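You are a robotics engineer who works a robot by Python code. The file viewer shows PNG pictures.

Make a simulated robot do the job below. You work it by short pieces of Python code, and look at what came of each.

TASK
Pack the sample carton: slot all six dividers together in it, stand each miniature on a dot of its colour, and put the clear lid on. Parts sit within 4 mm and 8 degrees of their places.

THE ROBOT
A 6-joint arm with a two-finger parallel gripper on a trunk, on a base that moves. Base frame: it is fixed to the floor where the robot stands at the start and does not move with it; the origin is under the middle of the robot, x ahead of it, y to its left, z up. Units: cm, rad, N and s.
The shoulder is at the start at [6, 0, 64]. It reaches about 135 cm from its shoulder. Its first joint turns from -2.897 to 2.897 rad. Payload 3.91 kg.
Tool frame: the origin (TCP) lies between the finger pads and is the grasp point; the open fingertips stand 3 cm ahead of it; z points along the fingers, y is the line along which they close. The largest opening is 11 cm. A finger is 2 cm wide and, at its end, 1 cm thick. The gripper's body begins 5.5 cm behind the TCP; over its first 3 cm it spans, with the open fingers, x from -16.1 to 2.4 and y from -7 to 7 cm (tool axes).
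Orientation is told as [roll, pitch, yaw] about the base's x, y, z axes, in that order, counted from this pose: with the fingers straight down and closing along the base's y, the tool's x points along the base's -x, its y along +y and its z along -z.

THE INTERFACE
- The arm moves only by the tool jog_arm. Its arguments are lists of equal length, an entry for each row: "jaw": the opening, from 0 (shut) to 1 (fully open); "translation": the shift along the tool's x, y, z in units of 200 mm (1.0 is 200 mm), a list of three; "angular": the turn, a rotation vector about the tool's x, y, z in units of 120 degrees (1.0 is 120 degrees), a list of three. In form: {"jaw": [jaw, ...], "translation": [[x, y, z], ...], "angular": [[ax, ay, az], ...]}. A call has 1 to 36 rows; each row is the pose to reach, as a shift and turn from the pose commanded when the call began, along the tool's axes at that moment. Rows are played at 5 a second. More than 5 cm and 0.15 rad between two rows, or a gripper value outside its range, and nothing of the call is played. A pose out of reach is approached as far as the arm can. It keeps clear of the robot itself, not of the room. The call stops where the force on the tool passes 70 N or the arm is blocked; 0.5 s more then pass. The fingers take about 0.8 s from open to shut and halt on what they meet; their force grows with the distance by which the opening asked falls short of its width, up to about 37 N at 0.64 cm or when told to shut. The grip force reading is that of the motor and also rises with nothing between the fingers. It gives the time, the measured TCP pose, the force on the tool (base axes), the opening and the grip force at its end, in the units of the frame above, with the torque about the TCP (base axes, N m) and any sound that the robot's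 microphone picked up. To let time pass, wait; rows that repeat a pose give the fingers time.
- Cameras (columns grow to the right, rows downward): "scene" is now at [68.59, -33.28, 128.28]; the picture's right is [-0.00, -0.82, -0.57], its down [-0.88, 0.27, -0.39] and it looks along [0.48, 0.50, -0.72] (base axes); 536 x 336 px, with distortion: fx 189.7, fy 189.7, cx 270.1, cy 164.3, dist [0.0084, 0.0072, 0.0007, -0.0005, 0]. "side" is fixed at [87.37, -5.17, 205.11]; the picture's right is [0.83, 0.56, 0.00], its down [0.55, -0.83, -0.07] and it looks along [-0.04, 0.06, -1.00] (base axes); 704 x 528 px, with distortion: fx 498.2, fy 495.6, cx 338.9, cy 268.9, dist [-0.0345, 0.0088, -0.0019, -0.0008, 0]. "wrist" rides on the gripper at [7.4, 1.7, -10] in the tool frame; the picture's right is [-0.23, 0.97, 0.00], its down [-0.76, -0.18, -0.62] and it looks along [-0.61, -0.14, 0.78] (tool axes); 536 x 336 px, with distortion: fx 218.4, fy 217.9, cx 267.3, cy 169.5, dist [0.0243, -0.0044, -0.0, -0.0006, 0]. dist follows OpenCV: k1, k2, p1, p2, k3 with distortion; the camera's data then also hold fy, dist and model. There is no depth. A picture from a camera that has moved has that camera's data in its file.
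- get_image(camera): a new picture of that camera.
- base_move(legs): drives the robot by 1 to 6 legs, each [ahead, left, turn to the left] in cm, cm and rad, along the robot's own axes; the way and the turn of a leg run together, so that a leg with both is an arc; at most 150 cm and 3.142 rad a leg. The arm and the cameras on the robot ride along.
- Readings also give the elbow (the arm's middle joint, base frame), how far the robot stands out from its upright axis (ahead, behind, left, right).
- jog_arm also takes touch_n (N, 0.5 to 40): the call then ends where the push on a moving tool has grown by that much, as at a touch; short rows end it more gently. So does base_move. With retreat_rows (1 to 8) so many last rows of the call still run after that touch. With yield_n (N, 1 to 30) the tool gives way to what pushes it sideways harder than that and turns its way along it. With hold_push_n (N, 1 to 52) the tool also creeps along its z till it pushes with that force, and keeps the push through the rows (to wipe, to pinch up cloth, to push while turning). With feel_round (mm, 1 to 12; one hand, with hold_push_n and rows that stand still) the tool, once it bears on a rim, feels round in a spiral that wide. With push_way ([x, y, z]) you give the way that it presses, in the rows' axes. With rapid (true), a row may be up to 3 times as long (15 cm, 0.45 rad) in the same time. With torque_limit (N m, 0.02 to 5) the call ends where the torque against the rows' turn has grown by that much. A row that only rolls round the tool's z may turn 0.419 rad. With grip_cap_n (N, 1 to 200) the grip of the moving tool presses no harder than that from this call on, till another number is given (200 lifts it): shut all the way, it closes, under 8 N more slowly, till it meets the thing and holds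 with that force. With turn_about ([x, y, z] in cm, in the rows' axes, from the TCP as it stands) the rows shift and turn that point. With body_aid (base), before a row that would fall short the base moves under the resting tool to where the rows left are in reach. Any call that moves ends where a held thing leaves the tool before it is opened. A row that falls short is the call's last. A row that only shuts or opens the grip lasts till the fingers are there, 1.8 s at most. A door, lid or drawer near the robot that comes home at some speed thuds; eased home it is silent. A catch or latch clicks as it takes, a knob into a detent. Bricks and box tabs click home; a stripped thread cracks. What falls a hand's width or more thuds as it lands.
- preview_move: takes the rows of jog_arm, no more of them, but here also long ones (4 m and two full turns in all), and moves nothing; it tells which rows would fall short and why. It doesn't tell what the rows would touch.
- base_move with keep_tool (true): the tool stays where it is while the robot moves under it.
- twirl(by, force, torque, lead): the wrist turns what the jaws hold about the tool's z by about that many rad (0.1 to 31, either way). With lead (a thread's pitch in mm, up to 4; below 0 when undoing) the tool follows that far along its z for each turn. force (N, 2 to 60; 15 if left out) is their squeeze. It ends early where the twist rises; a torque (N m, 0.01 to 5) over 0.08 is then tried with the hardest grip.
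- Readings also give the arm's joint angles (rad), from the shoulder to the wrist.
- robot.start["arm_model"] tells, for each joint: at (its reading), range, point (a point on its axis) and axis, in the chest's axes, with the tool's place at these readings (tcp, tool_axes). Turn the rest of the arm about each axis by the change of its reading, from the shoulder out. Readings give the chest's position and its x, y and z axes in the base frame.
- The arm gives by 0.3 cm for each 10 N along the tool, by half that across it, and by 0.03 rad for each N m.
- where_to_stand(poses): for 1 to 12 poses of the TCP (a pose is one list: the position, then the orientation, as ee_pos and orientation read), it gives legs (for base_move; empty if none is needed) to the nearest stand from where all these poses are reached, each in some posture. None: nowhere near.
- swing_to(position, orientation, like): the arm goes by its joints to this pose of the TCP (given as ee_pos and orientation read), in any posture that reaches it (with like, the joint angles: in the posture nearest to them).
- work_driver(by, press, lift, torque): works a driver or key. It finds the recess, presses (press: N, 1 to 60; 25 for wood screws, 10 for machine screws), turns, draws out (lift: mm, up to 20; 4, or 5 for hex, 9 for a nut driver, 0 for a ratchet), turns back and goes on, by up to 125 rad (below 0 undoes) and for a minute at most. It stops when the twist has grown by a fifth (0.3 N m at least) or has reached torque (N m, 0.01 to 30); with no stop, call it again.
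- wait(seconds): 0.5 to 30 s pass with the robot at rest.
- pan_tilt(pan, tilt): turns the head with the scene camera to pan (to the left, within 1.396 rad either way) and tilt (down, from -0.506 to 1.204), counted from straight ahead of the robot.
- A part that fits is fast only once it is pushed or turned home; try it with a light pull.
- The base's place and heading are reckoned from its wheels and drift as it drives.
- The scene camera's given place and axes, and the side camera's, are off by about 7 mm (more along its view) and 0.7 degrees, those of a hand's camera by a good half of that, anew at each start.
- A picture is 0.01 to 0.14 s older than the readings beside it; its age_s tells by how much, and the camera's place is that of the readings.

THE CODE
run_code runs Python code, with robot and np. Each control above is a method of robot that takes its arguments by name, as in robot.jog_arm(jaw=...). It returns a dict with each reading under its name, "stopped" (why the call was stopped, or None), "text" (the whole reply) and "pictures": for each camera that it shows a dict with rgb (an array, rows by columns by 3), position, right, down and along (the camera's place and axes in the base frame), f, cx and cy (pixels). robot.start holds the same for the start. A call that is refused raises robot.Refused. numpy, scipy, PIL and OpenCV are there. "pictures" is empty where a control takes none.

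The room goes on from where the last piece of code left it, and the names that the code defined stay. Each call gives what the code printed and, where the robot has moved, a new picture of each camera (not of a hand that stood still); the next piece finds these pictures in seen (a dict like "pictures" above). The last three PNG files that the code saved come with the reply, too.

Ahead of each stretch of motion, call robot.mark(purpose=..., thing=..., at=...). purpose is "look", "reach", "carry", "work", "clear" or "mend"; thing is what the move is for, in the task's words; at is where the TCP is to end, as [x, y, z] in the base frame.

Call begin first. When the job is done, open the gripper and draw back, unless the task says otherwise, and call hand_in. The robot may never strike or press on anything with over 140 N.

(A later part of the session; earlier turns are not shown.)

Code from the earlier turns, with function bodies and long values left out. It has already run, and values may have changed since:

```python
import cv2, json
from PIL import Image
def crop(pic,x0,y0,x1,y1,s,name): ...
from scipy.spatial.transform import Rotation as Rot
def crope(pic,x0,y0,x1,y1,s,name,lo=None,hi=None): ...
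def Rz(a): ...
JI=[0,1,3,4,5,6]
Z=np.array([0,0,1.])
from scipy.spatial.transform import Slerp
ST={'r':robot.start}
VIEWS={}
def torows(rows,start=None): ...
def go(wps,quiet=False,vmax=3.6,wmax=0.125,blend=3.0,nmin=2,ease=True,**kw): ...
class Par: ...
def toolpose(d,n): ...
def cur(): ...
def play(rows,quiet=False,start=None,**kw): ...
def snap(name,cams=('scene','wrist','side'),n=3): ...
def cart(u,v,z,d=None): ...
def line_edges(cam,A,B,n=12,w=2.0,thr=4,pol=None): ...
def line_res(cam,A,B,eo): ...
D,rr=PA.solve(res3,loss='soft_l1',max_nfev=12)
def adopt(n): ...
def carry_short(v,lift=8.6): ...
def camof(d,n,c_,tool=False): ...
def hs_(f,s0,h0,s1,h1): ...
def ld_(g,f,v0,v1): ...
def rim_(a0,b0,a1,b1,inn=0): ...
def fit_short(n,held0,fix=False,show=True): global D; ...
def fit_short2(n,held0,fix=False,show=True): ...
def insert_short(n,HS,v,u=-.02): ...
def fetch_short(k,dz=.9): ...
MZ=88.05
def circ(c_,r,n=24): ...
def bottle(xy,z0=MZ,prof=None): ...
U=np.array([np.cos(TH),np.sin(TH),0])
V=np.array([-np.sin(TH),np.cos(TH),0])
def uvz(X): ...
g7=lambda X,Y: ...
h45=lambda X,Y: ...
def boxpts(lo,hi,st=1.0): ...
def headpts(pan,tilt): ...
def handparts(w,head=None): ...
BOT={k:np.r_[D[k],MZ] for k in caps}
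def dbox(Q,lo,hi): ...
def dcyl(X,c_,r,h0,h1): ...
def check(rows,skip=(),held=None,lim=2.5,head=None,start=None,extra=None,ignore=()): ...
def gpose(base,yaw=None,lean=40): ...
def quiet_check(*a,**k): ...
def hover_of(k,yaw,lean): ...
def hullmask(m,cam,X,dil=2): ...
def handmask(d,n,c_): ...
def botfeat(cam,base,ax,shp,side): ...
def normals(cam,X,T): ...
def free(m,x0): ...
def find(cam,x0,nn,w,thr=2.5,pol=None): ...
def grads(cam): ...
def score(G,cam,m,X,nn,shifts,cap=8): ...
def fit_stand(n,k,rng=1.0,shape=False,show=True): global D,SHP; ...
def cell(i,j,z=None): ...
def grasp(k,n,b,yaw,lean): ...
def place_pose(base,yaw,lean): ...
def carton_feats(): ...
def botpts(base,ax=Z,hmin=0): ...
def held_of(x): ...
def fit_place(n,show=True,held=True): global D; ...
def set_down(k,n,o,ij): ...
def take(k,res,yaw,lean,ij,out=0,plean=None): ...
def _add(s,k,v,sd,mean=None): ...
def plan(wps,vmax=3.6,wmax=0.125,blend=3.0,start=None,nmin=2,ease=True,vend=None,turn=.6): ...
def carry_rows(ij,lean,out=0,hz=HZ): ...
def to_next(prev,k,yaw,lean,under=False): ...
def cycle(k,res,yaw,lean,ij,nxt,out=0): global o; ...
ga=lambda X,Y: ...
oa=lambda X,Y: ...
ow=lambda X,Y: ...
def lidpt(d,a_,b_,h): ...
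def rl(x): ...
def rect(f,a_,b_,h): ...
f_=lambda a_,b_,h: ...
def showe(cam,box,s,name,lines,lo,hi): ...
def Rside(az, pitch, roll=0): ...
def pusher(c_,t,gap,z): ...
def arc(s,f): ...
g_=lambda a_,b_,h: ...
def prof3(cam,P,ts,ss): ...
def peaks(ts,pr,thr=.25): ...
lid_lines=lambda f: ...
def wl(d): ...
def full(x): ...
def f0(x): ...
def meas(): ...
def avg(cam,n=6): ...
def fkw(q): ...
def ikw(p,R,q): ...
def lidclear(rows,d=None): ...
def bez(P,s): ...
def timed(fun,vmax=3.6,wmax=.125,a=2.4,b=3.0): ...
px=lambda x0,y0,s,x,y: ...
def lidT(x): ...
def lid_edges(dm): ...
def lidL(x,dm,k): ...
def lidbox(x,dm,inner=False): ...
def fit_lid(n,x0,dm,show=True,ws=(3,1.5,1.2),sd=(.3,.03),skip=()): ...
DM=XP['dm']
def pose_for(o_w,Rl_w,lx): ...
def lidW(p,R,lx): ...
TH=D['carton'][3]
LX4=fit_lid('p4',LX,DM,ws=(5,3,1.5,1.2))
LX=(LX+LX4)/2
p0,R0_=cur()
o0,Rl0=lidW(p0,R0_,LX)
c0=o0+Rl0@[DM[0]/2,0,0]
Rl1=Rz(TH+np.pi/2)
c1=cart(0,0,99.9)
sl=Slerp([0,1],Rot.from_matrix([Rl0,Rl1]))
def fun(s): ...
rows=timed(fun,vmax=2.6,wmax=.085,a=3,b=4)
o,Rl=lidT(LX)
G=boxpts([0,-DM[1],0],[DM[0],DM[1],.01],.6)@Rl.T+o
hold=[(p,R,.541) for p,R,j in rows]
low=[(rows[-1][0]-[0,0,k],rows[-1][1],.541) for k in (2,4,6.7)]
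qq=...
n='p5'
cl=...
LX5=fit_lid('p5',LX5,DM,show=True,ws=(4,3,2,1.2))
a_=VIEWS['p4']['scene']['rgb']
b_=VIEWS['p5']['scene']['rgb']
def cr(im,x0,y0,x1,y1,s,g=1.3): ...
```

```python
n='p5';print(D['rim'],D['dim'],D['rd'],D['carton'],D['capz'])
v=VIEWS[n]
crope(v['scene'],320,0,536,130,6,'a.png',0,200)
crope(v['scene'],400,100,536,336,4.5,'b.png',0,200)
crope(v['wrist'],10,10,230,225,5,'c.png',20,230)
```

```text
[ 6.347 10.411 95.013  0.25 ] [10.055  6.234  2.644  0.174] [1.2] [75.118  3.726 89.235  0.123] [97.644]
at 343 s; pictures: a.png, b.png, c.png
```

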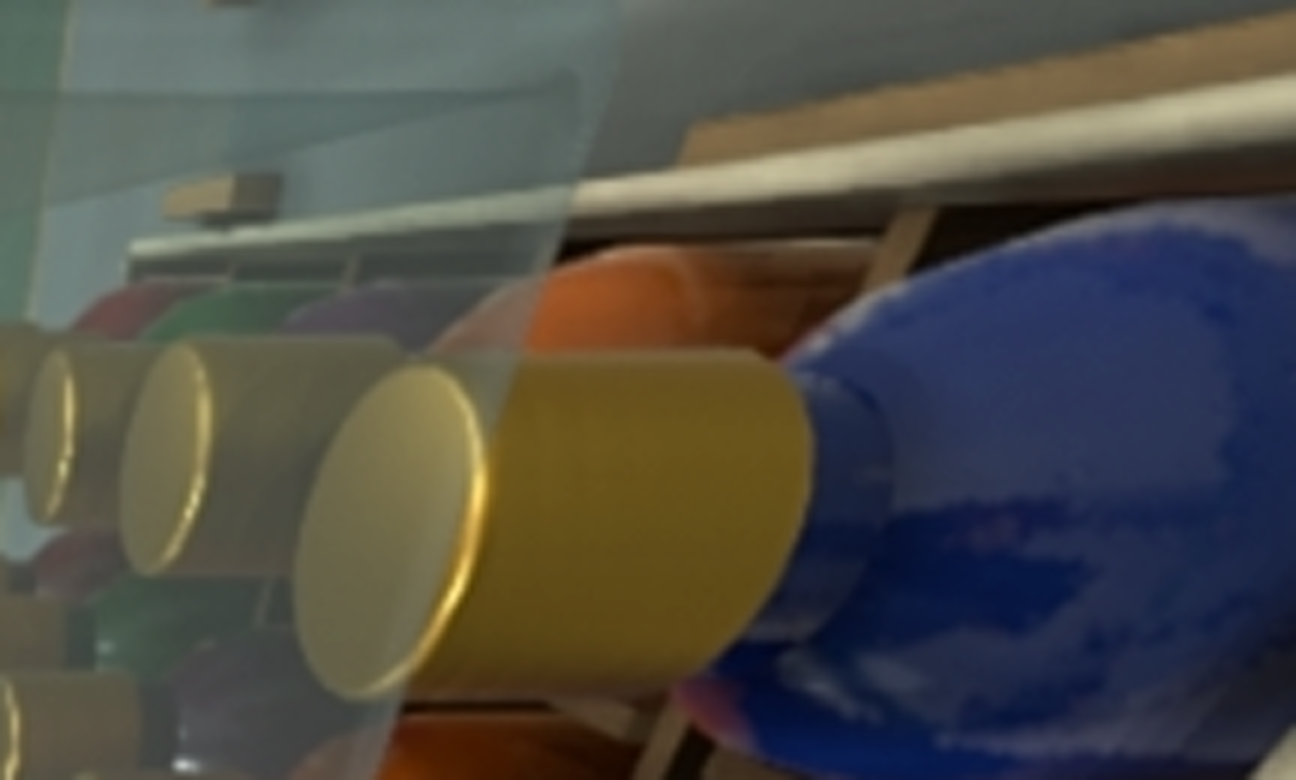

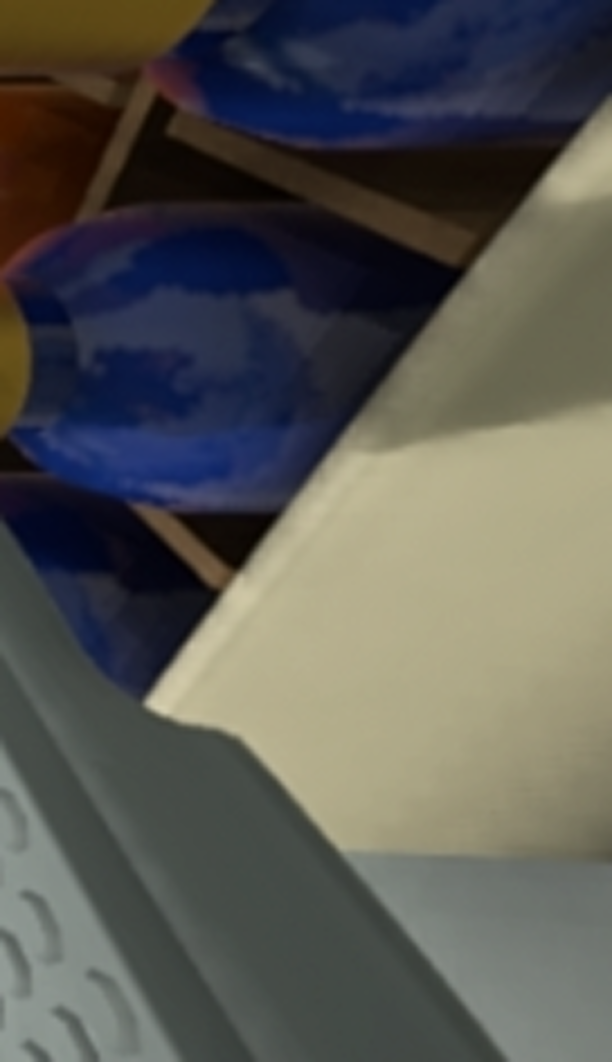

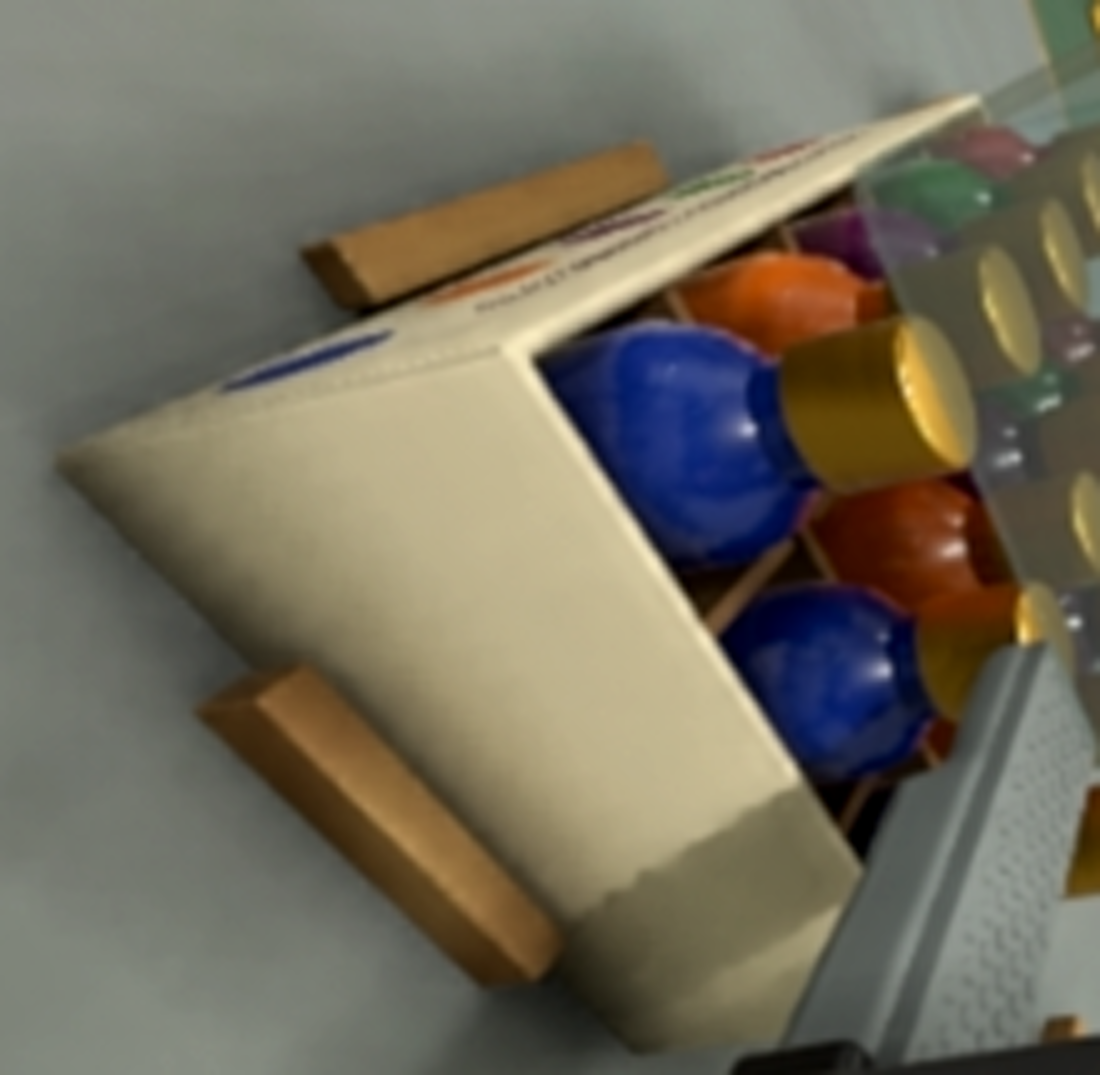

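```python
def cyl_sil(cam,A,B,r,hint):
    A=np.array(A,float);B=np.array(B,float);t=(B-A)/np.linalg.norm(B-A);e=cam['position']-A;e-=t*(e@t);dist=np.linalg.norm(e);e/=dist
    s=np.cross(t,e);s*=np.sign(s@hint);off=r*(s*np.sqrt(1-(r/dist)**2)+e*r/dist);return A+off,B+off
def cedges(d,cam,k):
    hu,hv,zr,t=d['rim'];r=t/2;a,b,z=hu-r,hv-r,zr-r;c=lambda u,v,z:cart(u,v,z)
    S={'rr':(c(a,-8,z),c(a,9.5,z),U),'nr_s':(c(-1.5,-b,z),c(4,-b,z),V+Z),'nl':(c(-a,-b,89.5),c(-a,-b,92),-U),
       'lr':(c(-a,-9.5,z),c(-a,2,z),U),'nr_w':(c(-5.8,-b,z),c(3.5,-b,z),V+Z),'lb':(c(-a,-10,MZ+r),c(-a,-5,MZ+r),-U),'fl':(c(-a,b,90),c(-a,b,94.5),-U),'nrv':(c(a,-b,88.5),c(a,-b,91.5),U),
       'nb1':(c(-6,-b,MZ+r),c(-3,-b,MZ+r),-V-Z)}
    A,B,h=S[k];return cyl_sil(cam,A,B,r,h)
UC={'scene':['rr','nr_s','nl'],'wrist':['lr','nr_w','lb','fl','nrv']}
def side_l(d,n,lx,k):
    p,R=toolpose(d,n);A,B=lidL(lx,DM,k);return p+R@A,p+R@B
def fit_over(n,lx,v0,ws=(4,2,1.2),UC=UC,side=('lt','ft','nt_l'),wside=1.,free_rim=False,US=US):
    Q=Par();Q.add('v'+n,v0,[.4,.4,.25,.006,.006,.008],mean=np.r_[v0[:3],0,0,0]);Q.add('l',lx,[.1,.05,.1,.005,.005,.005]);Q.add('hb'+n,D['hb'+n],.002)
    if free_rim: Q.add('rim',D['rim'],[.05,.05,.1,.04])
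    x=Q.d()
    for w in ws:
        d=dict(D,**x);cams={c_:camof(d,n,c_) for c_ in('scene','wrist','side')}
        EC={(c_,k):line_edges(cams[c_],*cedges(d,cams[c_],k),14,w,2.5) for c_ in UC for k in UC[c_]}
        EL={(c_,k):line_edges(camof(d,n,c_,True),*lidL(x['l'],DM,k),14,1.2,1.2) for c_ in US for k in US[c_] if k!='nr'}
        ES={k:line_edges(cams['side'],*side_l(d,n,x['l'],k),16,min(w,1.5),2) for k in side}
        def parts(x):
            d=dict(D,**x);cams={c_:camof(d,n,c_) for c_ in('scene','wrist','side')};ct={c_:camof(d,n,c_,True) for c_ in US}
            return ({(c_,k):line_res(cams[c_],*cedges(d,cams[c_],k),eo) for (c_,k),eo in EC.items()},
              {(c_,k):line_res(ct[c_],*lidL(x['l'],DM,k),eo) for (c_,k),eo in EL.items()},{k:line_res(cams['side'],*side_l(d,n,x['l'],k),eo) for k,eo in ES.items()})
        def f(x):
            a,b,c=parts(x);return np.concatenate([r/.8 for r in a.values()]+[r/.8 for r in b.values()]+[r*wside/.5 for r in c.values()])
        x,r_=Q.solve(f,loss='soft_l1')
    a,b,c=parts(x);print('  carton',{k[0][0]+':'+k[1]:(len(r),round(float(np.median(r)),2)) for k,r in a.items() if len(r)},'side',{k:(len(r),round(float(np.median(r)),2)) for k,r in c.items() if len(r)})
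    print('  dv',x['v'+n],'sd',Q.d(Q.cov)['v'+n],'l',x['l'],x.get('rim',''))
    return x
def report(n,x):
    d=dict(D,**x);p,R=toolpose(d,n);o,Rl=lidW(p,R,x['l']);L,W,H,t,tt=DM
    print('  inner corners uvz: nearL',uvz(o+Rl@[t,W-t,0]),'nearR',uvz(o+Rl@[t,-W+t,0]),'farL',uvz(o+Rl@[L-t,W-t,0]),'farR',uvz(o+Rl@[L-t,-W+t,0]))
    print('  centre',uvz(o+Rl@[L/2,0,0]),'rot',Rot.from_matrix(Rz(-TH-np.pi/2)@Rl).as_rotvec(),'lower tip(3.0)',uvz(p+R@[0,-2.98,3.0]),uvz(p+R@[0,-4.0,3.0]))
def showfit(n,x,UC=UC):
    d=dict(D,**x);cs,cw,cd=[camof(d,n,c_) for c_ in('scene','wrist','side')]
    showe(cs,(200,0,536,336),3.2,'a.png',[cedges(d,cs,k) for k in UC['scene']],0,200)
    showe(cw,(0,0,340,230),4,'b.png',[cedges(d,cw,k) for k in UC['wrist']],10,220)
    p,R=toolpose(d,n);showe(cd,(240,160,400,320),7,'c.png',[(p+R@A,p+R@B) for A,B in lidbox(x['l'],DM)[4:8]],20,200)
n='p5';v0=np.r_[-.55*U,0,0,0]
for ws_ in(1e-3,1.):
    x=fit_over(n,LX5,v0,wside=ws_,ws=(6,3,1.5,1.2));report(n,x)
x2=fit_over(n,LX5,x['v'+n],free_rim=True,ws=(1.5,1.2));report(n,x2)
showfit(n,x);X5=x
```

```text
carton {'s:rr': (14, -0.12), 's:nl': (5, 0.0), 'w:lr': (14, -0.08), 'w:nr_w': (13, -0.06), 'w:lb': (11, 0.32), 'w:fl': (6, 0.48), 'w:nrv': (13, 0.12)} side {'lt': (14, -0.22), 'ft': (12, -0.3), 'nt_l': (5, -0.48)}
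  dv [-0.4    0.057  0.199  0.004  0.009 -0.   ] sd [0.036 0.091 0.029 0.007 0.003 0.002] l [ 0.081 -3.026  2.522 -0.049 -0.006 -0.006] 
  inner corners uvz: nearL [ -6.909 -10.47  100.072] nearR [  6.184 -10.489 100.005] farL [ -6.878  10.742 100.108] farR [  6.215  10.723 100.041]
  centre [ -0.347   0.126 100.056] rot [ 0.005 -0.002 -0.001] lower tip(3.0) [ -0.284 -10.26  100.06 ] [ -0.295 -10.308  99.042]
  carton {'s:rr': (14, -0.34), 's:nr_s': (12, -0.0), 's:nl': (1, 2.16), 'w:lr': (13, -0.23), 'w:nr_w': (13, -0.08), 'w:lb': (12, 0.23), 'w:fl': (7, 0.81), 'w:nrv': (13, 0.16)} side {'lt': (15, -0.34), 'ft': (15, 0.18), 'nt_l': (16, 0.04)}
  dv [-0.403  0.067  0.212  0.003  0.007  0.002] sd [0.031 0.024 0.034 0.003 0.002 0.002] l [ 0.078 -3.027  2.527 -0.049 -0.006 -0.006] 
  inner corners uvz: nearL [ -6.909 -10.476 100.067] nearR [  6.184 -10.463 100.026] farL [ -6.932  10.736 100.078] farR [  6.162  10.75  100.037]
  centre [ -0.374   0.137 100.052] rot [ 0.003 -0.001  0.001] lower tip(3.0) [ -0.287 -10.254 100.07 ] [ -0.296 -10.304  99.051]
  carton {'s:rr': (14, -0.12), 's:nr_s': (12, -0.02), 's:nl': (4, -0.04), 'w:lr': (13, -0.1), 'w:nr_w': (13, 0.05), 'w:lb': (12, 0.24), 'w:fl': (5, 0.88), 'w:nrv': (10, 0.05)} side {'lt': (15, -0.21), 'ft': (15, 0.1), 'nt_l': (16, 0.03)}
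  dv [-0.438  0.07   0.223  0.005  0.006  0.   ] sd [0.034 0.026 0.089 0.004 0.003 0.002] l [ 0.081 -3.025  2.524 -0.049 -0.006 -0.006] [ 6.339 10.384 95.056  0.229]
  inner corners uvz: nearL [ -6.935 -10.451 100.074] nearR [  6.159 -10.461 100.059] farL [ -6.918  10.761 100.143] farR [  6.175  10.751 100.128]
  centre [ -0.38    0.15  100.101] rot [ 0.001 -0.003 -0.001] lower tip(3.0) [ -0.309 -10.238 100.088] [ -0.316 -10.285  99.069]
at 343 s; pictures: a.png, b.png, c.png
```

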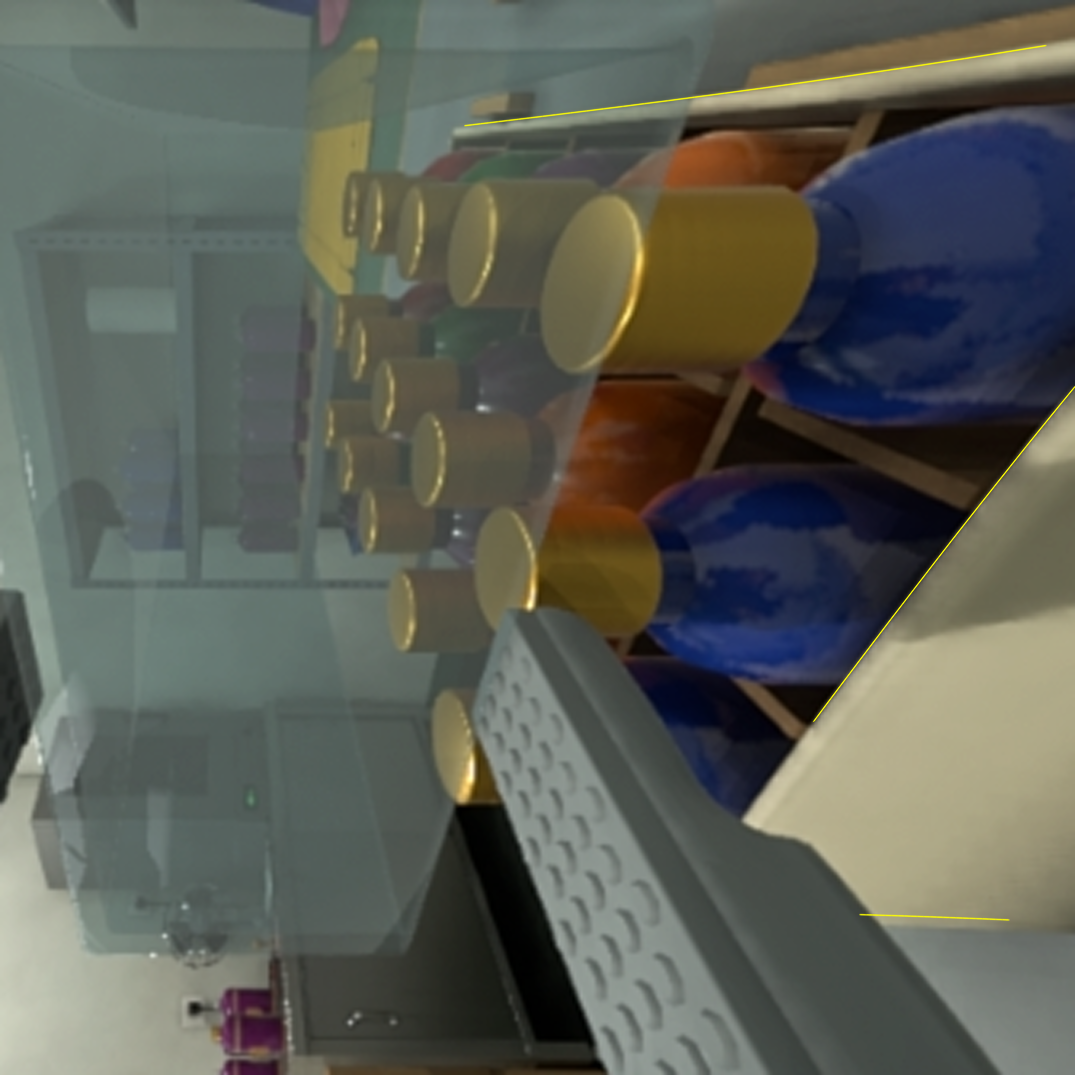

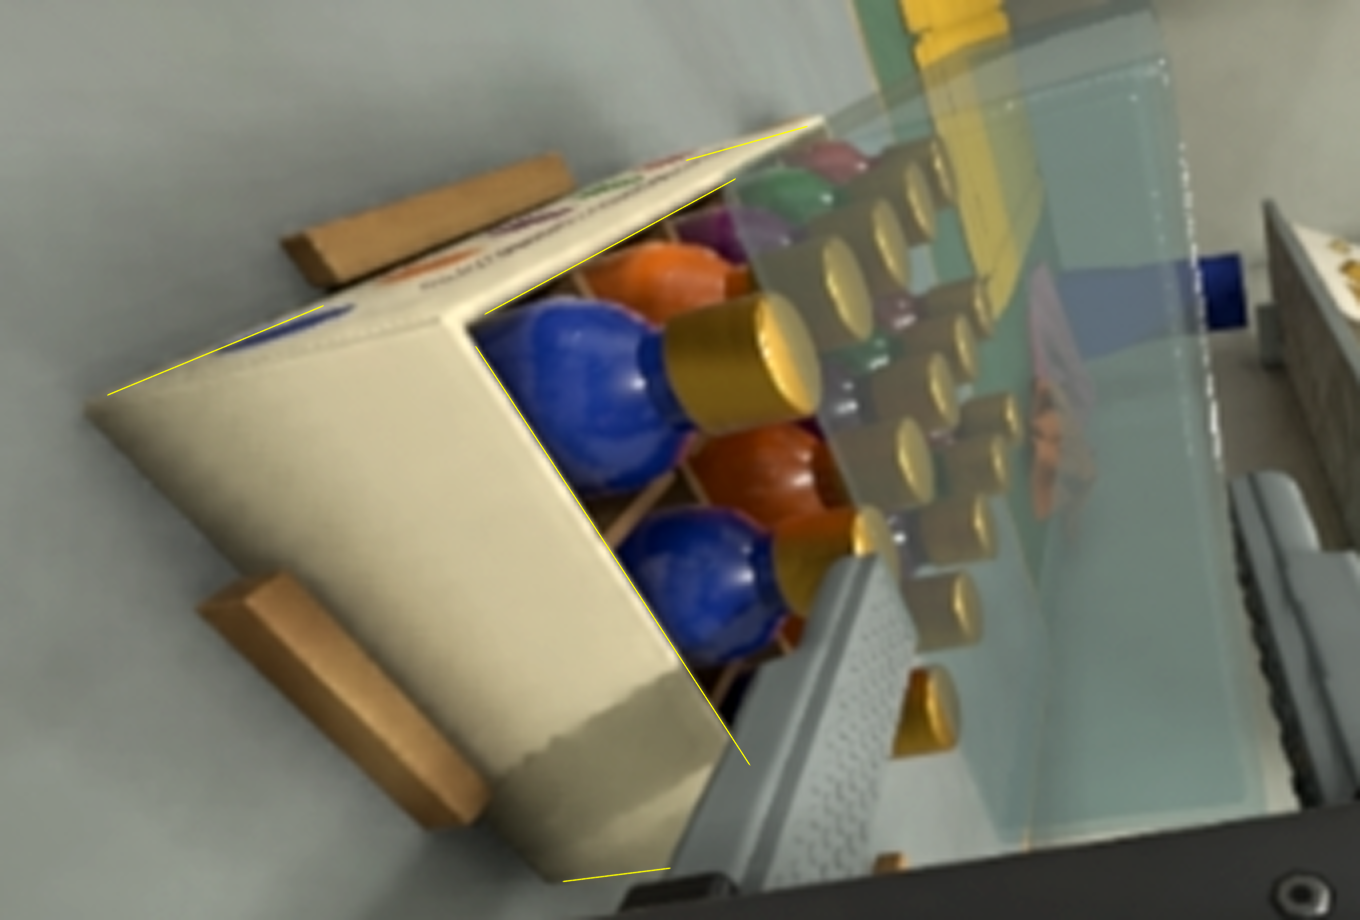

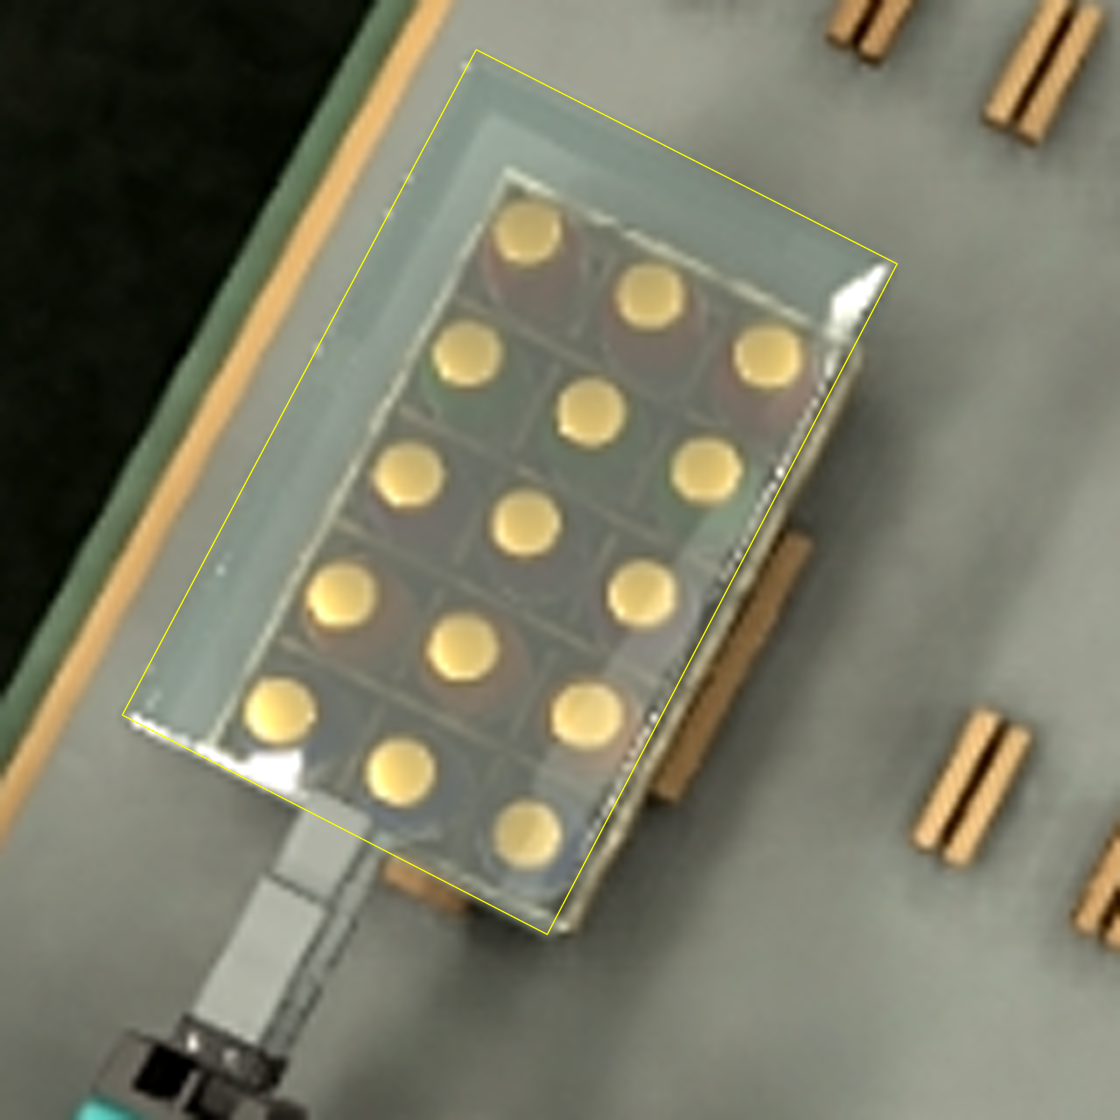

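```python
D['vp5']=X5['vp5'];D['hbp5']=X5['hbp5'];D['hb_side']=X5['hbp5'];LX=X5['l'];adopt('p5')
RL=Rz(TH+np.pi/2)
def lid_pose(u,v,z,lx=None,Rl=RL): return pose_for(cart(u,v,z)-Rl@[DM[0]/2,0,0],Rl,LX if lx is None else lx)
pa,Ra=lid_pose(0,-.26,97.6);pb,Rb=lid_pose(0,-.26,95.5)
print(uvz(pb+Rb@[0,-2.98,3.]),uvz(pb+Rb@[0,-4,3.]))
r=go([(pa,Ra,0.),(pb,Rb,0.)],vmax=.9,blend=1.,touch_n=5)
snap('p6',n=8);n='p6';D['hb'+n]=D['hb_side'].copy();D['v'+n]=D['vp5'].copy()
LX6=fit_lid(n,LX,DM,show=False,ws=(3,1.5,1.2),sd=(.1,.005));print(LX6-LX)
v=VIEWS[n]
crope(v['scene'],140,0,460,336,3.3,'a.png',0,200);crope(v['wrist'],80,0,360,230,4.6,'b.png',10,220);crop(v['side'],240,160,400,320,7,'c.png')
```

```text
[  0.076 -10.651  95.524] [  0.07  -10.701  94.505]
t 346.0 pos [76.72, -9.6, 98.38] ori [1.52, 0.001, 0.126] F [0.2, 0.4, -1.0] T [-0.1, -0.02, 0.01] w 5.95 gf 17.1 stopped None
   rows 8 read-aim [ 0.335  0.11  -0.267] [-0.001 -0.005 -0.003]
p6 lid in hand [ 0.069 -3.122  2.522 -0.043 -0.005 -0.008] top edge [0.12  2.832 2.267] head [ 0.014 -0.004] sd [0.008 0.014 0.01  0.002 0.001 0.001]
   {'s:nt': (13, -0.4), 's:nb': (14, 0.3), 's:nl': (13, -0.1), 's:nri': (14, -0.1), 's:nti': (13, 0.1), 's:fli': (13, 0.1), 's:fri': (10, 0.3), 's:lbi': (6, 0.1), 's:rbi': (11, 0.1), 's:fti': (14, -0.1), 'w:nt': (9, 1.1), 'w:nb_l': (14, -0.6), 'w:nl': (13, 0.4), 'w:lb': (14, 0.1), 'w:fl': (10, -0.5), 'w:fri': (9, -0.0), 'w:rbi': (6, 0.2)}
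[-0.009 -0.095 -0.005  0.006  0.    -0.002]
at 346 s; pictures: scene, wrist, side, a.png, b.png, c.png
```

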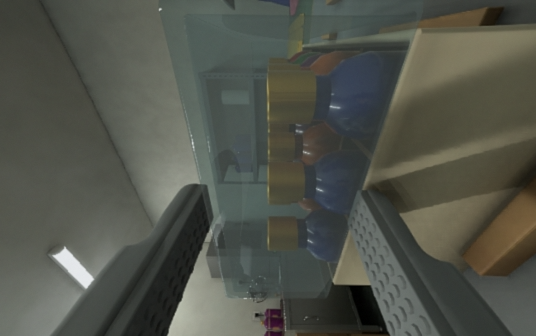

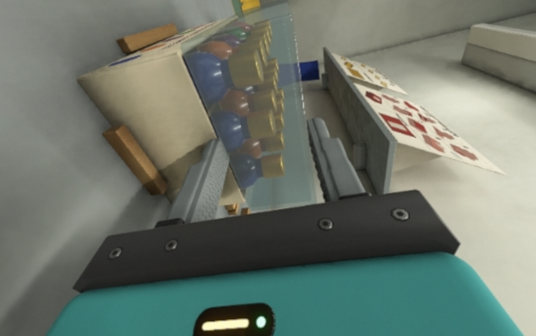

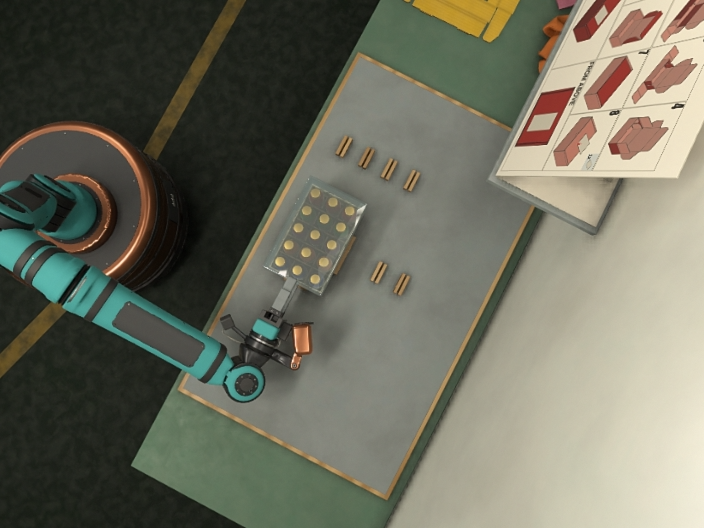

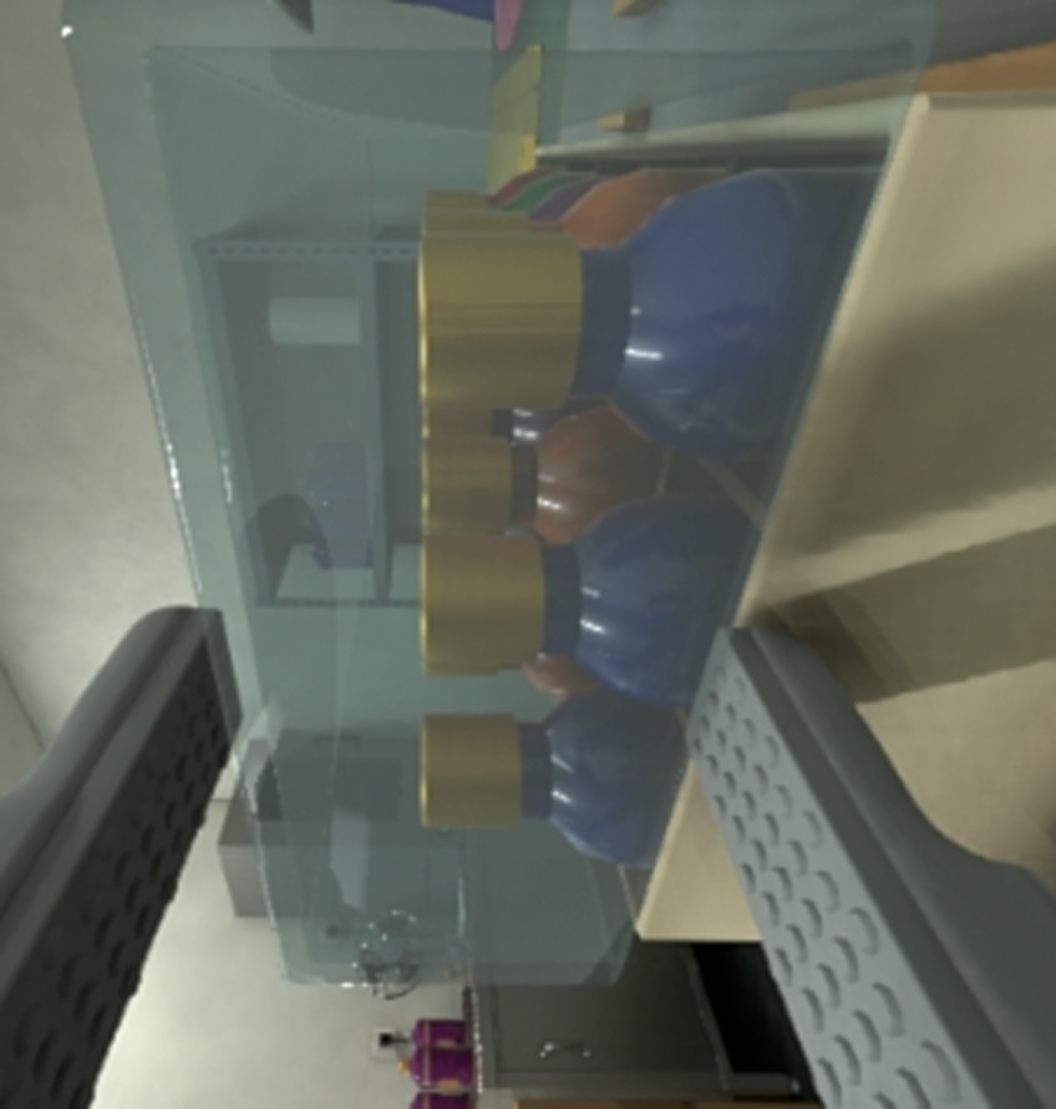

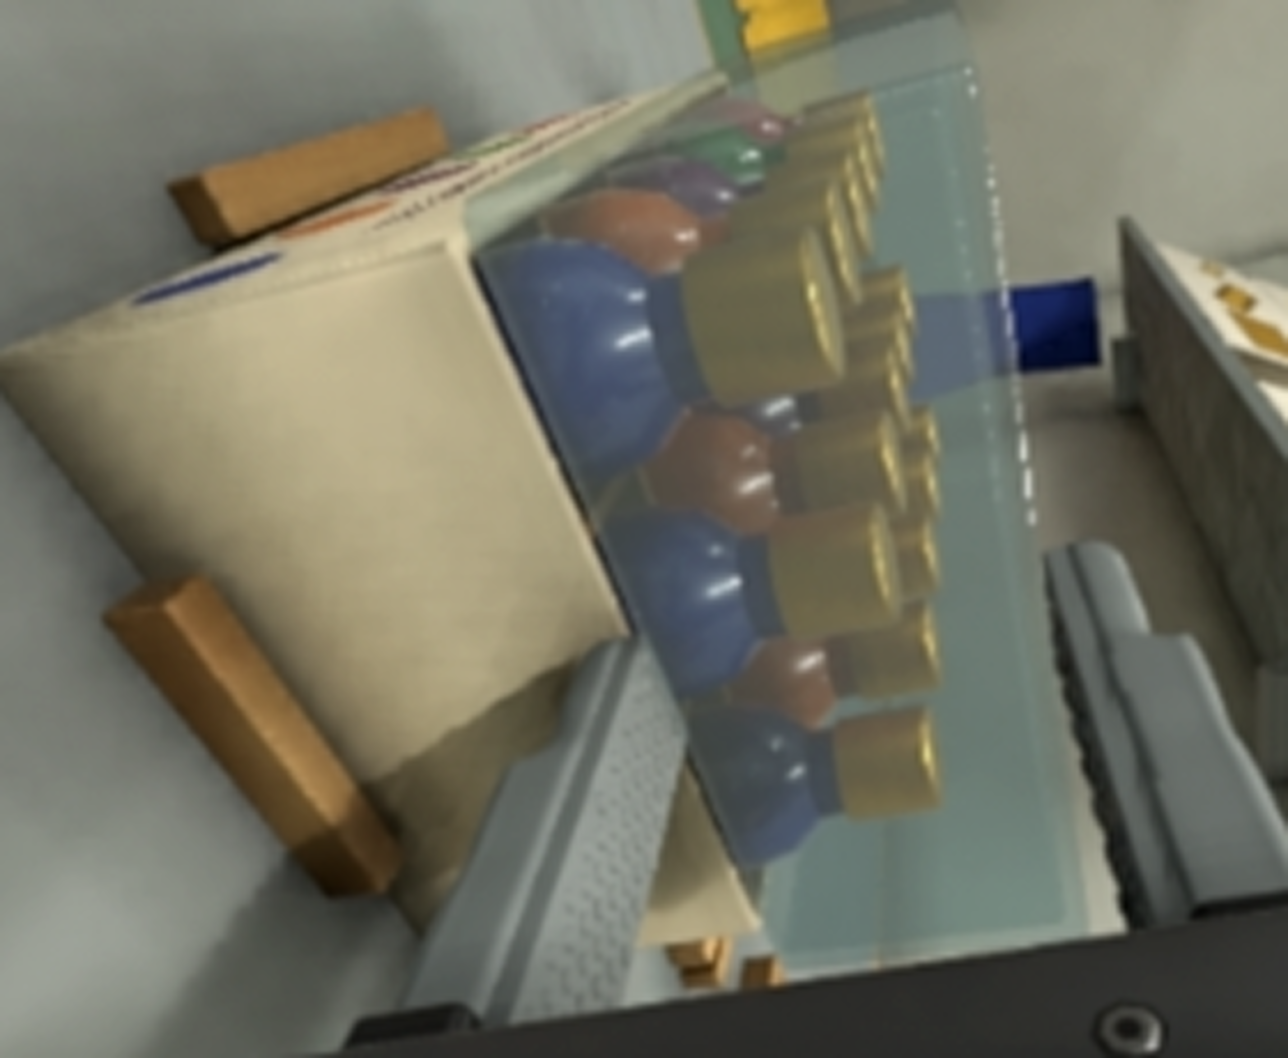

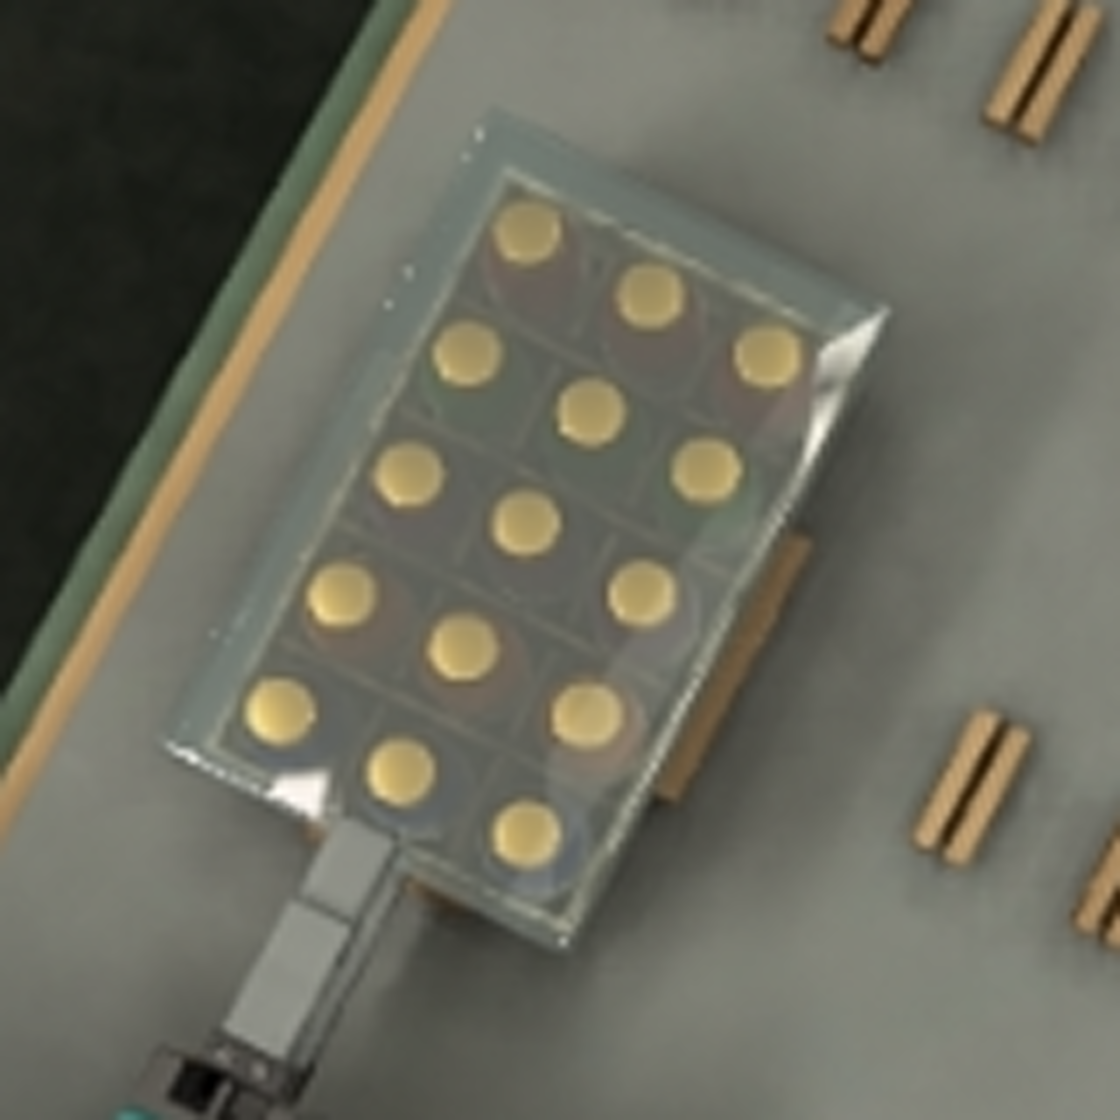

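```python
def cedges(d,cam,k):
    hu,hv,zr,t=d['rim'];r=t/2;a,b,z=hu-r,hv-r,zr-r;c=lambda u,v,z:cart(u,v,z);r2=.04;a2,b2=hu-r2,hv-r2
    S={'rr':(c(a,-10,z),c(a,9.5,z),U,r),'nr_s':(c(-6,-b,z),c(-3.5,-b,z),V+Z,r),'nr_s2':(c(0.5,-b,z),c(5.8,-b,z),V+Z,r),'nl':(c(-a2,-b2,92.3),c(-a2,-b2,94.7),-U,r2),'nrs':(c(a2,-b2,90),c(a2,-b2,94.6),U,r2),
       'lr':(c(-a,-9.5,z),c(-a,2,z),U,r),'nr_w':(c(-5.8,-b,z),c(-.3,-b,z),V+Z,r),'lb':(c(-a2,-10,MZ+r2),c(-a2,-5,MZ+r2),-U,r2),'fl':(c(-a2,b2,90),c(-a2,b2,94.5),-U,r2),'nrv':(c(a2,-b2,92.2),c(a2,-b2,94.6),U,r2)}
    A,B,h,rr=S[k];return cyl_sil(cam,A,B,rr,h)
UC={'scene':['rr','nl','nrs','nr_s2'],'wrist':['nr_w','lb','nrv','lr']}
US2={'scene':['nt','nl','nri','nti','fti'],'wrist':['nt','nl','fl']}
def fit_over2(n,lx,v0,ws=(3,1.5,1.2),UC=UC,side=('lt','ft','nt_l'),wside=1.,free_rim=False,hb=None,sdl=.01):
    Q=Par();Q.add('v'+n,v0,[.3,.3,.2,.005,.005,.005]);Q.add('l',lx,[sdl,sdl,.03,.001,.001,.001]);Q.add('hb'+n,D['hb_side'],.0015)
    if free_rim: Q.add('rim',D['rim'],[.06,.03,.05,.04])
    x=Q.d()
    for w in ws:
        d=dict(D,**x);cams={c_:camof(d,n,c_) for c_ in('scene','wrist','side')}
        EC={(c_,k):line_edges(cams[c_],*cedges(d,cams[c_],k),14,w,2.5) for c_ in UC for k in UC[c_]}
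        EL={(c_,k):line_edges(camof(d,n,c_,True),*lidL(x['l'],DM,k),14,1.2,1.2) for c_ in US2 for k in US2[c_]}
        ES={k:line_edges(cams['side'],*side_l(d,n,x['l'],k),16,min(w,1.5),2) for k in side}
        def parts(x):
            d=dict(D,**x);cams={c_:camof(d,n,c_) for c_ in('scene','wrist','side')};ct={c_:camof(d,n,c_,True) for c_ in US2}
            return ({(c_,k):line_res(cams[c_],*cedges(d,cams[c_],k),eo) for (c_,k),eo in EC.items()},
              {(c_,k):line_res(ct[c_],*lidL(x['l'],DM,k),eo) for (c_,k),eo in EL.items()},{k:line_res(cams['side'],*side_l(d,n,x['l'],k),eo) for k,eo in ES.items()})
        def f(x):
            a,b,c=parts(x);return np.concatenate([r/.8 for r in a.values()]+[r/.8 for r in b.values()]+[r*wside/.5 for r in c.values()])
        x,r_=Q.solve(f,loss='soft_l1')
    a,b,c=parts(x);S=lambda a:{(k[0][0]+':'+k[1] if type(k)==tuple else k):(len(r),round(float(np.median(r)),2)) for k,r in a.items() if len(r)}
    print('carton',S(a),'side',S(c),'lid',S(b))
    print('  dv',x['v'+n],'sd',Q.d(Q.cov)['v'+n],'l',x['l'],x.get('rim',''),x['hb'+n])
    return x
n='p6'
for kw in(dict(wside=1e-3),dict(free_rim=True),dict()):
    x=fit_over2(n,LX,D['vp5'],ws=(6,3,1.5,1.2),**kw);report(n,x)
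showfit(n,x,UC);X6=x
```

```text
carton {'s:rr': (7, 0.36), 's:nl': (11, -0.14), 's:nrs': (7, -0.0), 's:nr_s2': (13, -0.13), 'w:nr_w': (13, 0.1), 'w:lb': (12, -0.21), 'w:nrv': (13, -0.07), 'w:lr': (13, -0.11)} side {'lt': (7, 0.15), 'ft': (15, -0.46), 'nt_l': (16, -0.7)} lid {'s:nt': (13, -0.75), 's:nl': (12, -0.02), 's:nri': (14, -0.13), 's:nti': (13, 0.25), 's:fti': (14, -0.16), 'w:nt': (14, 0.3), 'w:nl': (11, 0.4), 'w:fl': (9, -0.23)}
  dv [-0.38   0.125  0.153  0.003  0.008 -0.003] sd [0.019 0.027 0.018 0.005 0.002 0.002] l [ 0.079 -3.024  2.542 -0.049 -0.005 -0.006]  [ 0.009 -0.004]
  inner corners uvz: nearL [ -6.507 -10.651  95.474] nearR [  6.586 -10.705  95.432] farL [-6.42  10.561 95.48 ] farR [ 6.673 10.507 95.438]
  centre [ 0.083 -0.072 95.456] rot [ 0.003 -0.    -0.004] lower tip(3.0) [  0.117 -10.478  95.474] [  0.107 -10.527  94.455]
carton {'s:rr': (13, 0.05), 's:nl': (11, -0.21), 's:nrs': (7, -0.15), 's:nr_s2': (13, -0.12), 'w:nr_w': (13, 0.17), 'w:lb': (13, 0.36), 'w:nrv': (12, -0.25), 'w:lr': (12, 0.02)} side {'lt': (9, -0.62), 'ft': (15, -0.16), 'nt_l': (16, -0.25)} lid {'s:nt': (13, -0.8), 's:nl': (12, 0.11), 's:nri': (14, -0.03), 's:nti': (13, 0.25), 's:fti': (14, -0.16), 'w:nt': (14, 0.29), 'w:nl': (11, 0.29), 'w:fl': (9, -0.25)}
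  dv [-0.354  0.062  0.147  0.008  0.01   0.   ] sd [0.02  0.026 0.052 0.005 0.002 0.002] l [ 0.074 -3.023  2.543 -0.049 -0.004 -0.006] [ 6.36  10.446 95.018  0.254] [ 0.008 -0.004]
  inner corners uvz: nearL [ -6.495 -10.72   95.488] nearR [  6.598 -10.733  95.434] farL [-6.474 10.491 95.6  ] farR [ 6.62  10.478 95.545]
  centre [ 0.062 -0.121 95.517] rot [ 0.004 -0.005 -0.001] lower tip(3.0) [  0.124 -10.529  95.482] [  0.114 -10.573  94.463]
carton {'s:rr': (13, 0.14), 's:nl': (11, -0.3), 's:nrs': (7, -0.05), 's:nr_s2': (12, -0.17), 'w:nr_w': (13, 0.2), 'w:lb': (13, 0.18), 'w:nrv': (12, -0.28), 'w:lr': (12, -0.08)} side {'lt': (9, -0.56), 'ft': (15, -0.23), 'nt_l': (16, -0.25)} lid {'s:nt': (13, -0.79), 's:nl': (12, 0.11), 's:nri': (14, -0.1), 's:nti': (13, 0.24), 's:fti': (14, -0.16), 'w:nt': (14, 0.31), 'w:nl': (11, 0.37), 'w:fl': (9, -0.22)}
  dv [-0.366  0.079  0.123  0.013  0.01  -0.   ] sd [0.016 0.021 0.019 0.004 0.002 0.001] l [ 0.078 -3.025  2.539 -0.049 -0.004 -0.006]  [ 0.009 -0.004]
  inner corners uvz: nearL [ -6.505 -10.688  95.473] nearR [  6.588 -10.707  95.427] farL [-6.474 10.523 95.698] farR [ 6.62  10.504 95.652]
  centre [ 0.057 -0.092 95.563] rot [ 0.003 -0.011 -0.001] lower tip(3.0) [  0.118 -10.494  95.474] [  0.108 -10.533  94.455]
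at 346 s; pictures: a.png, b.png, c.png
```

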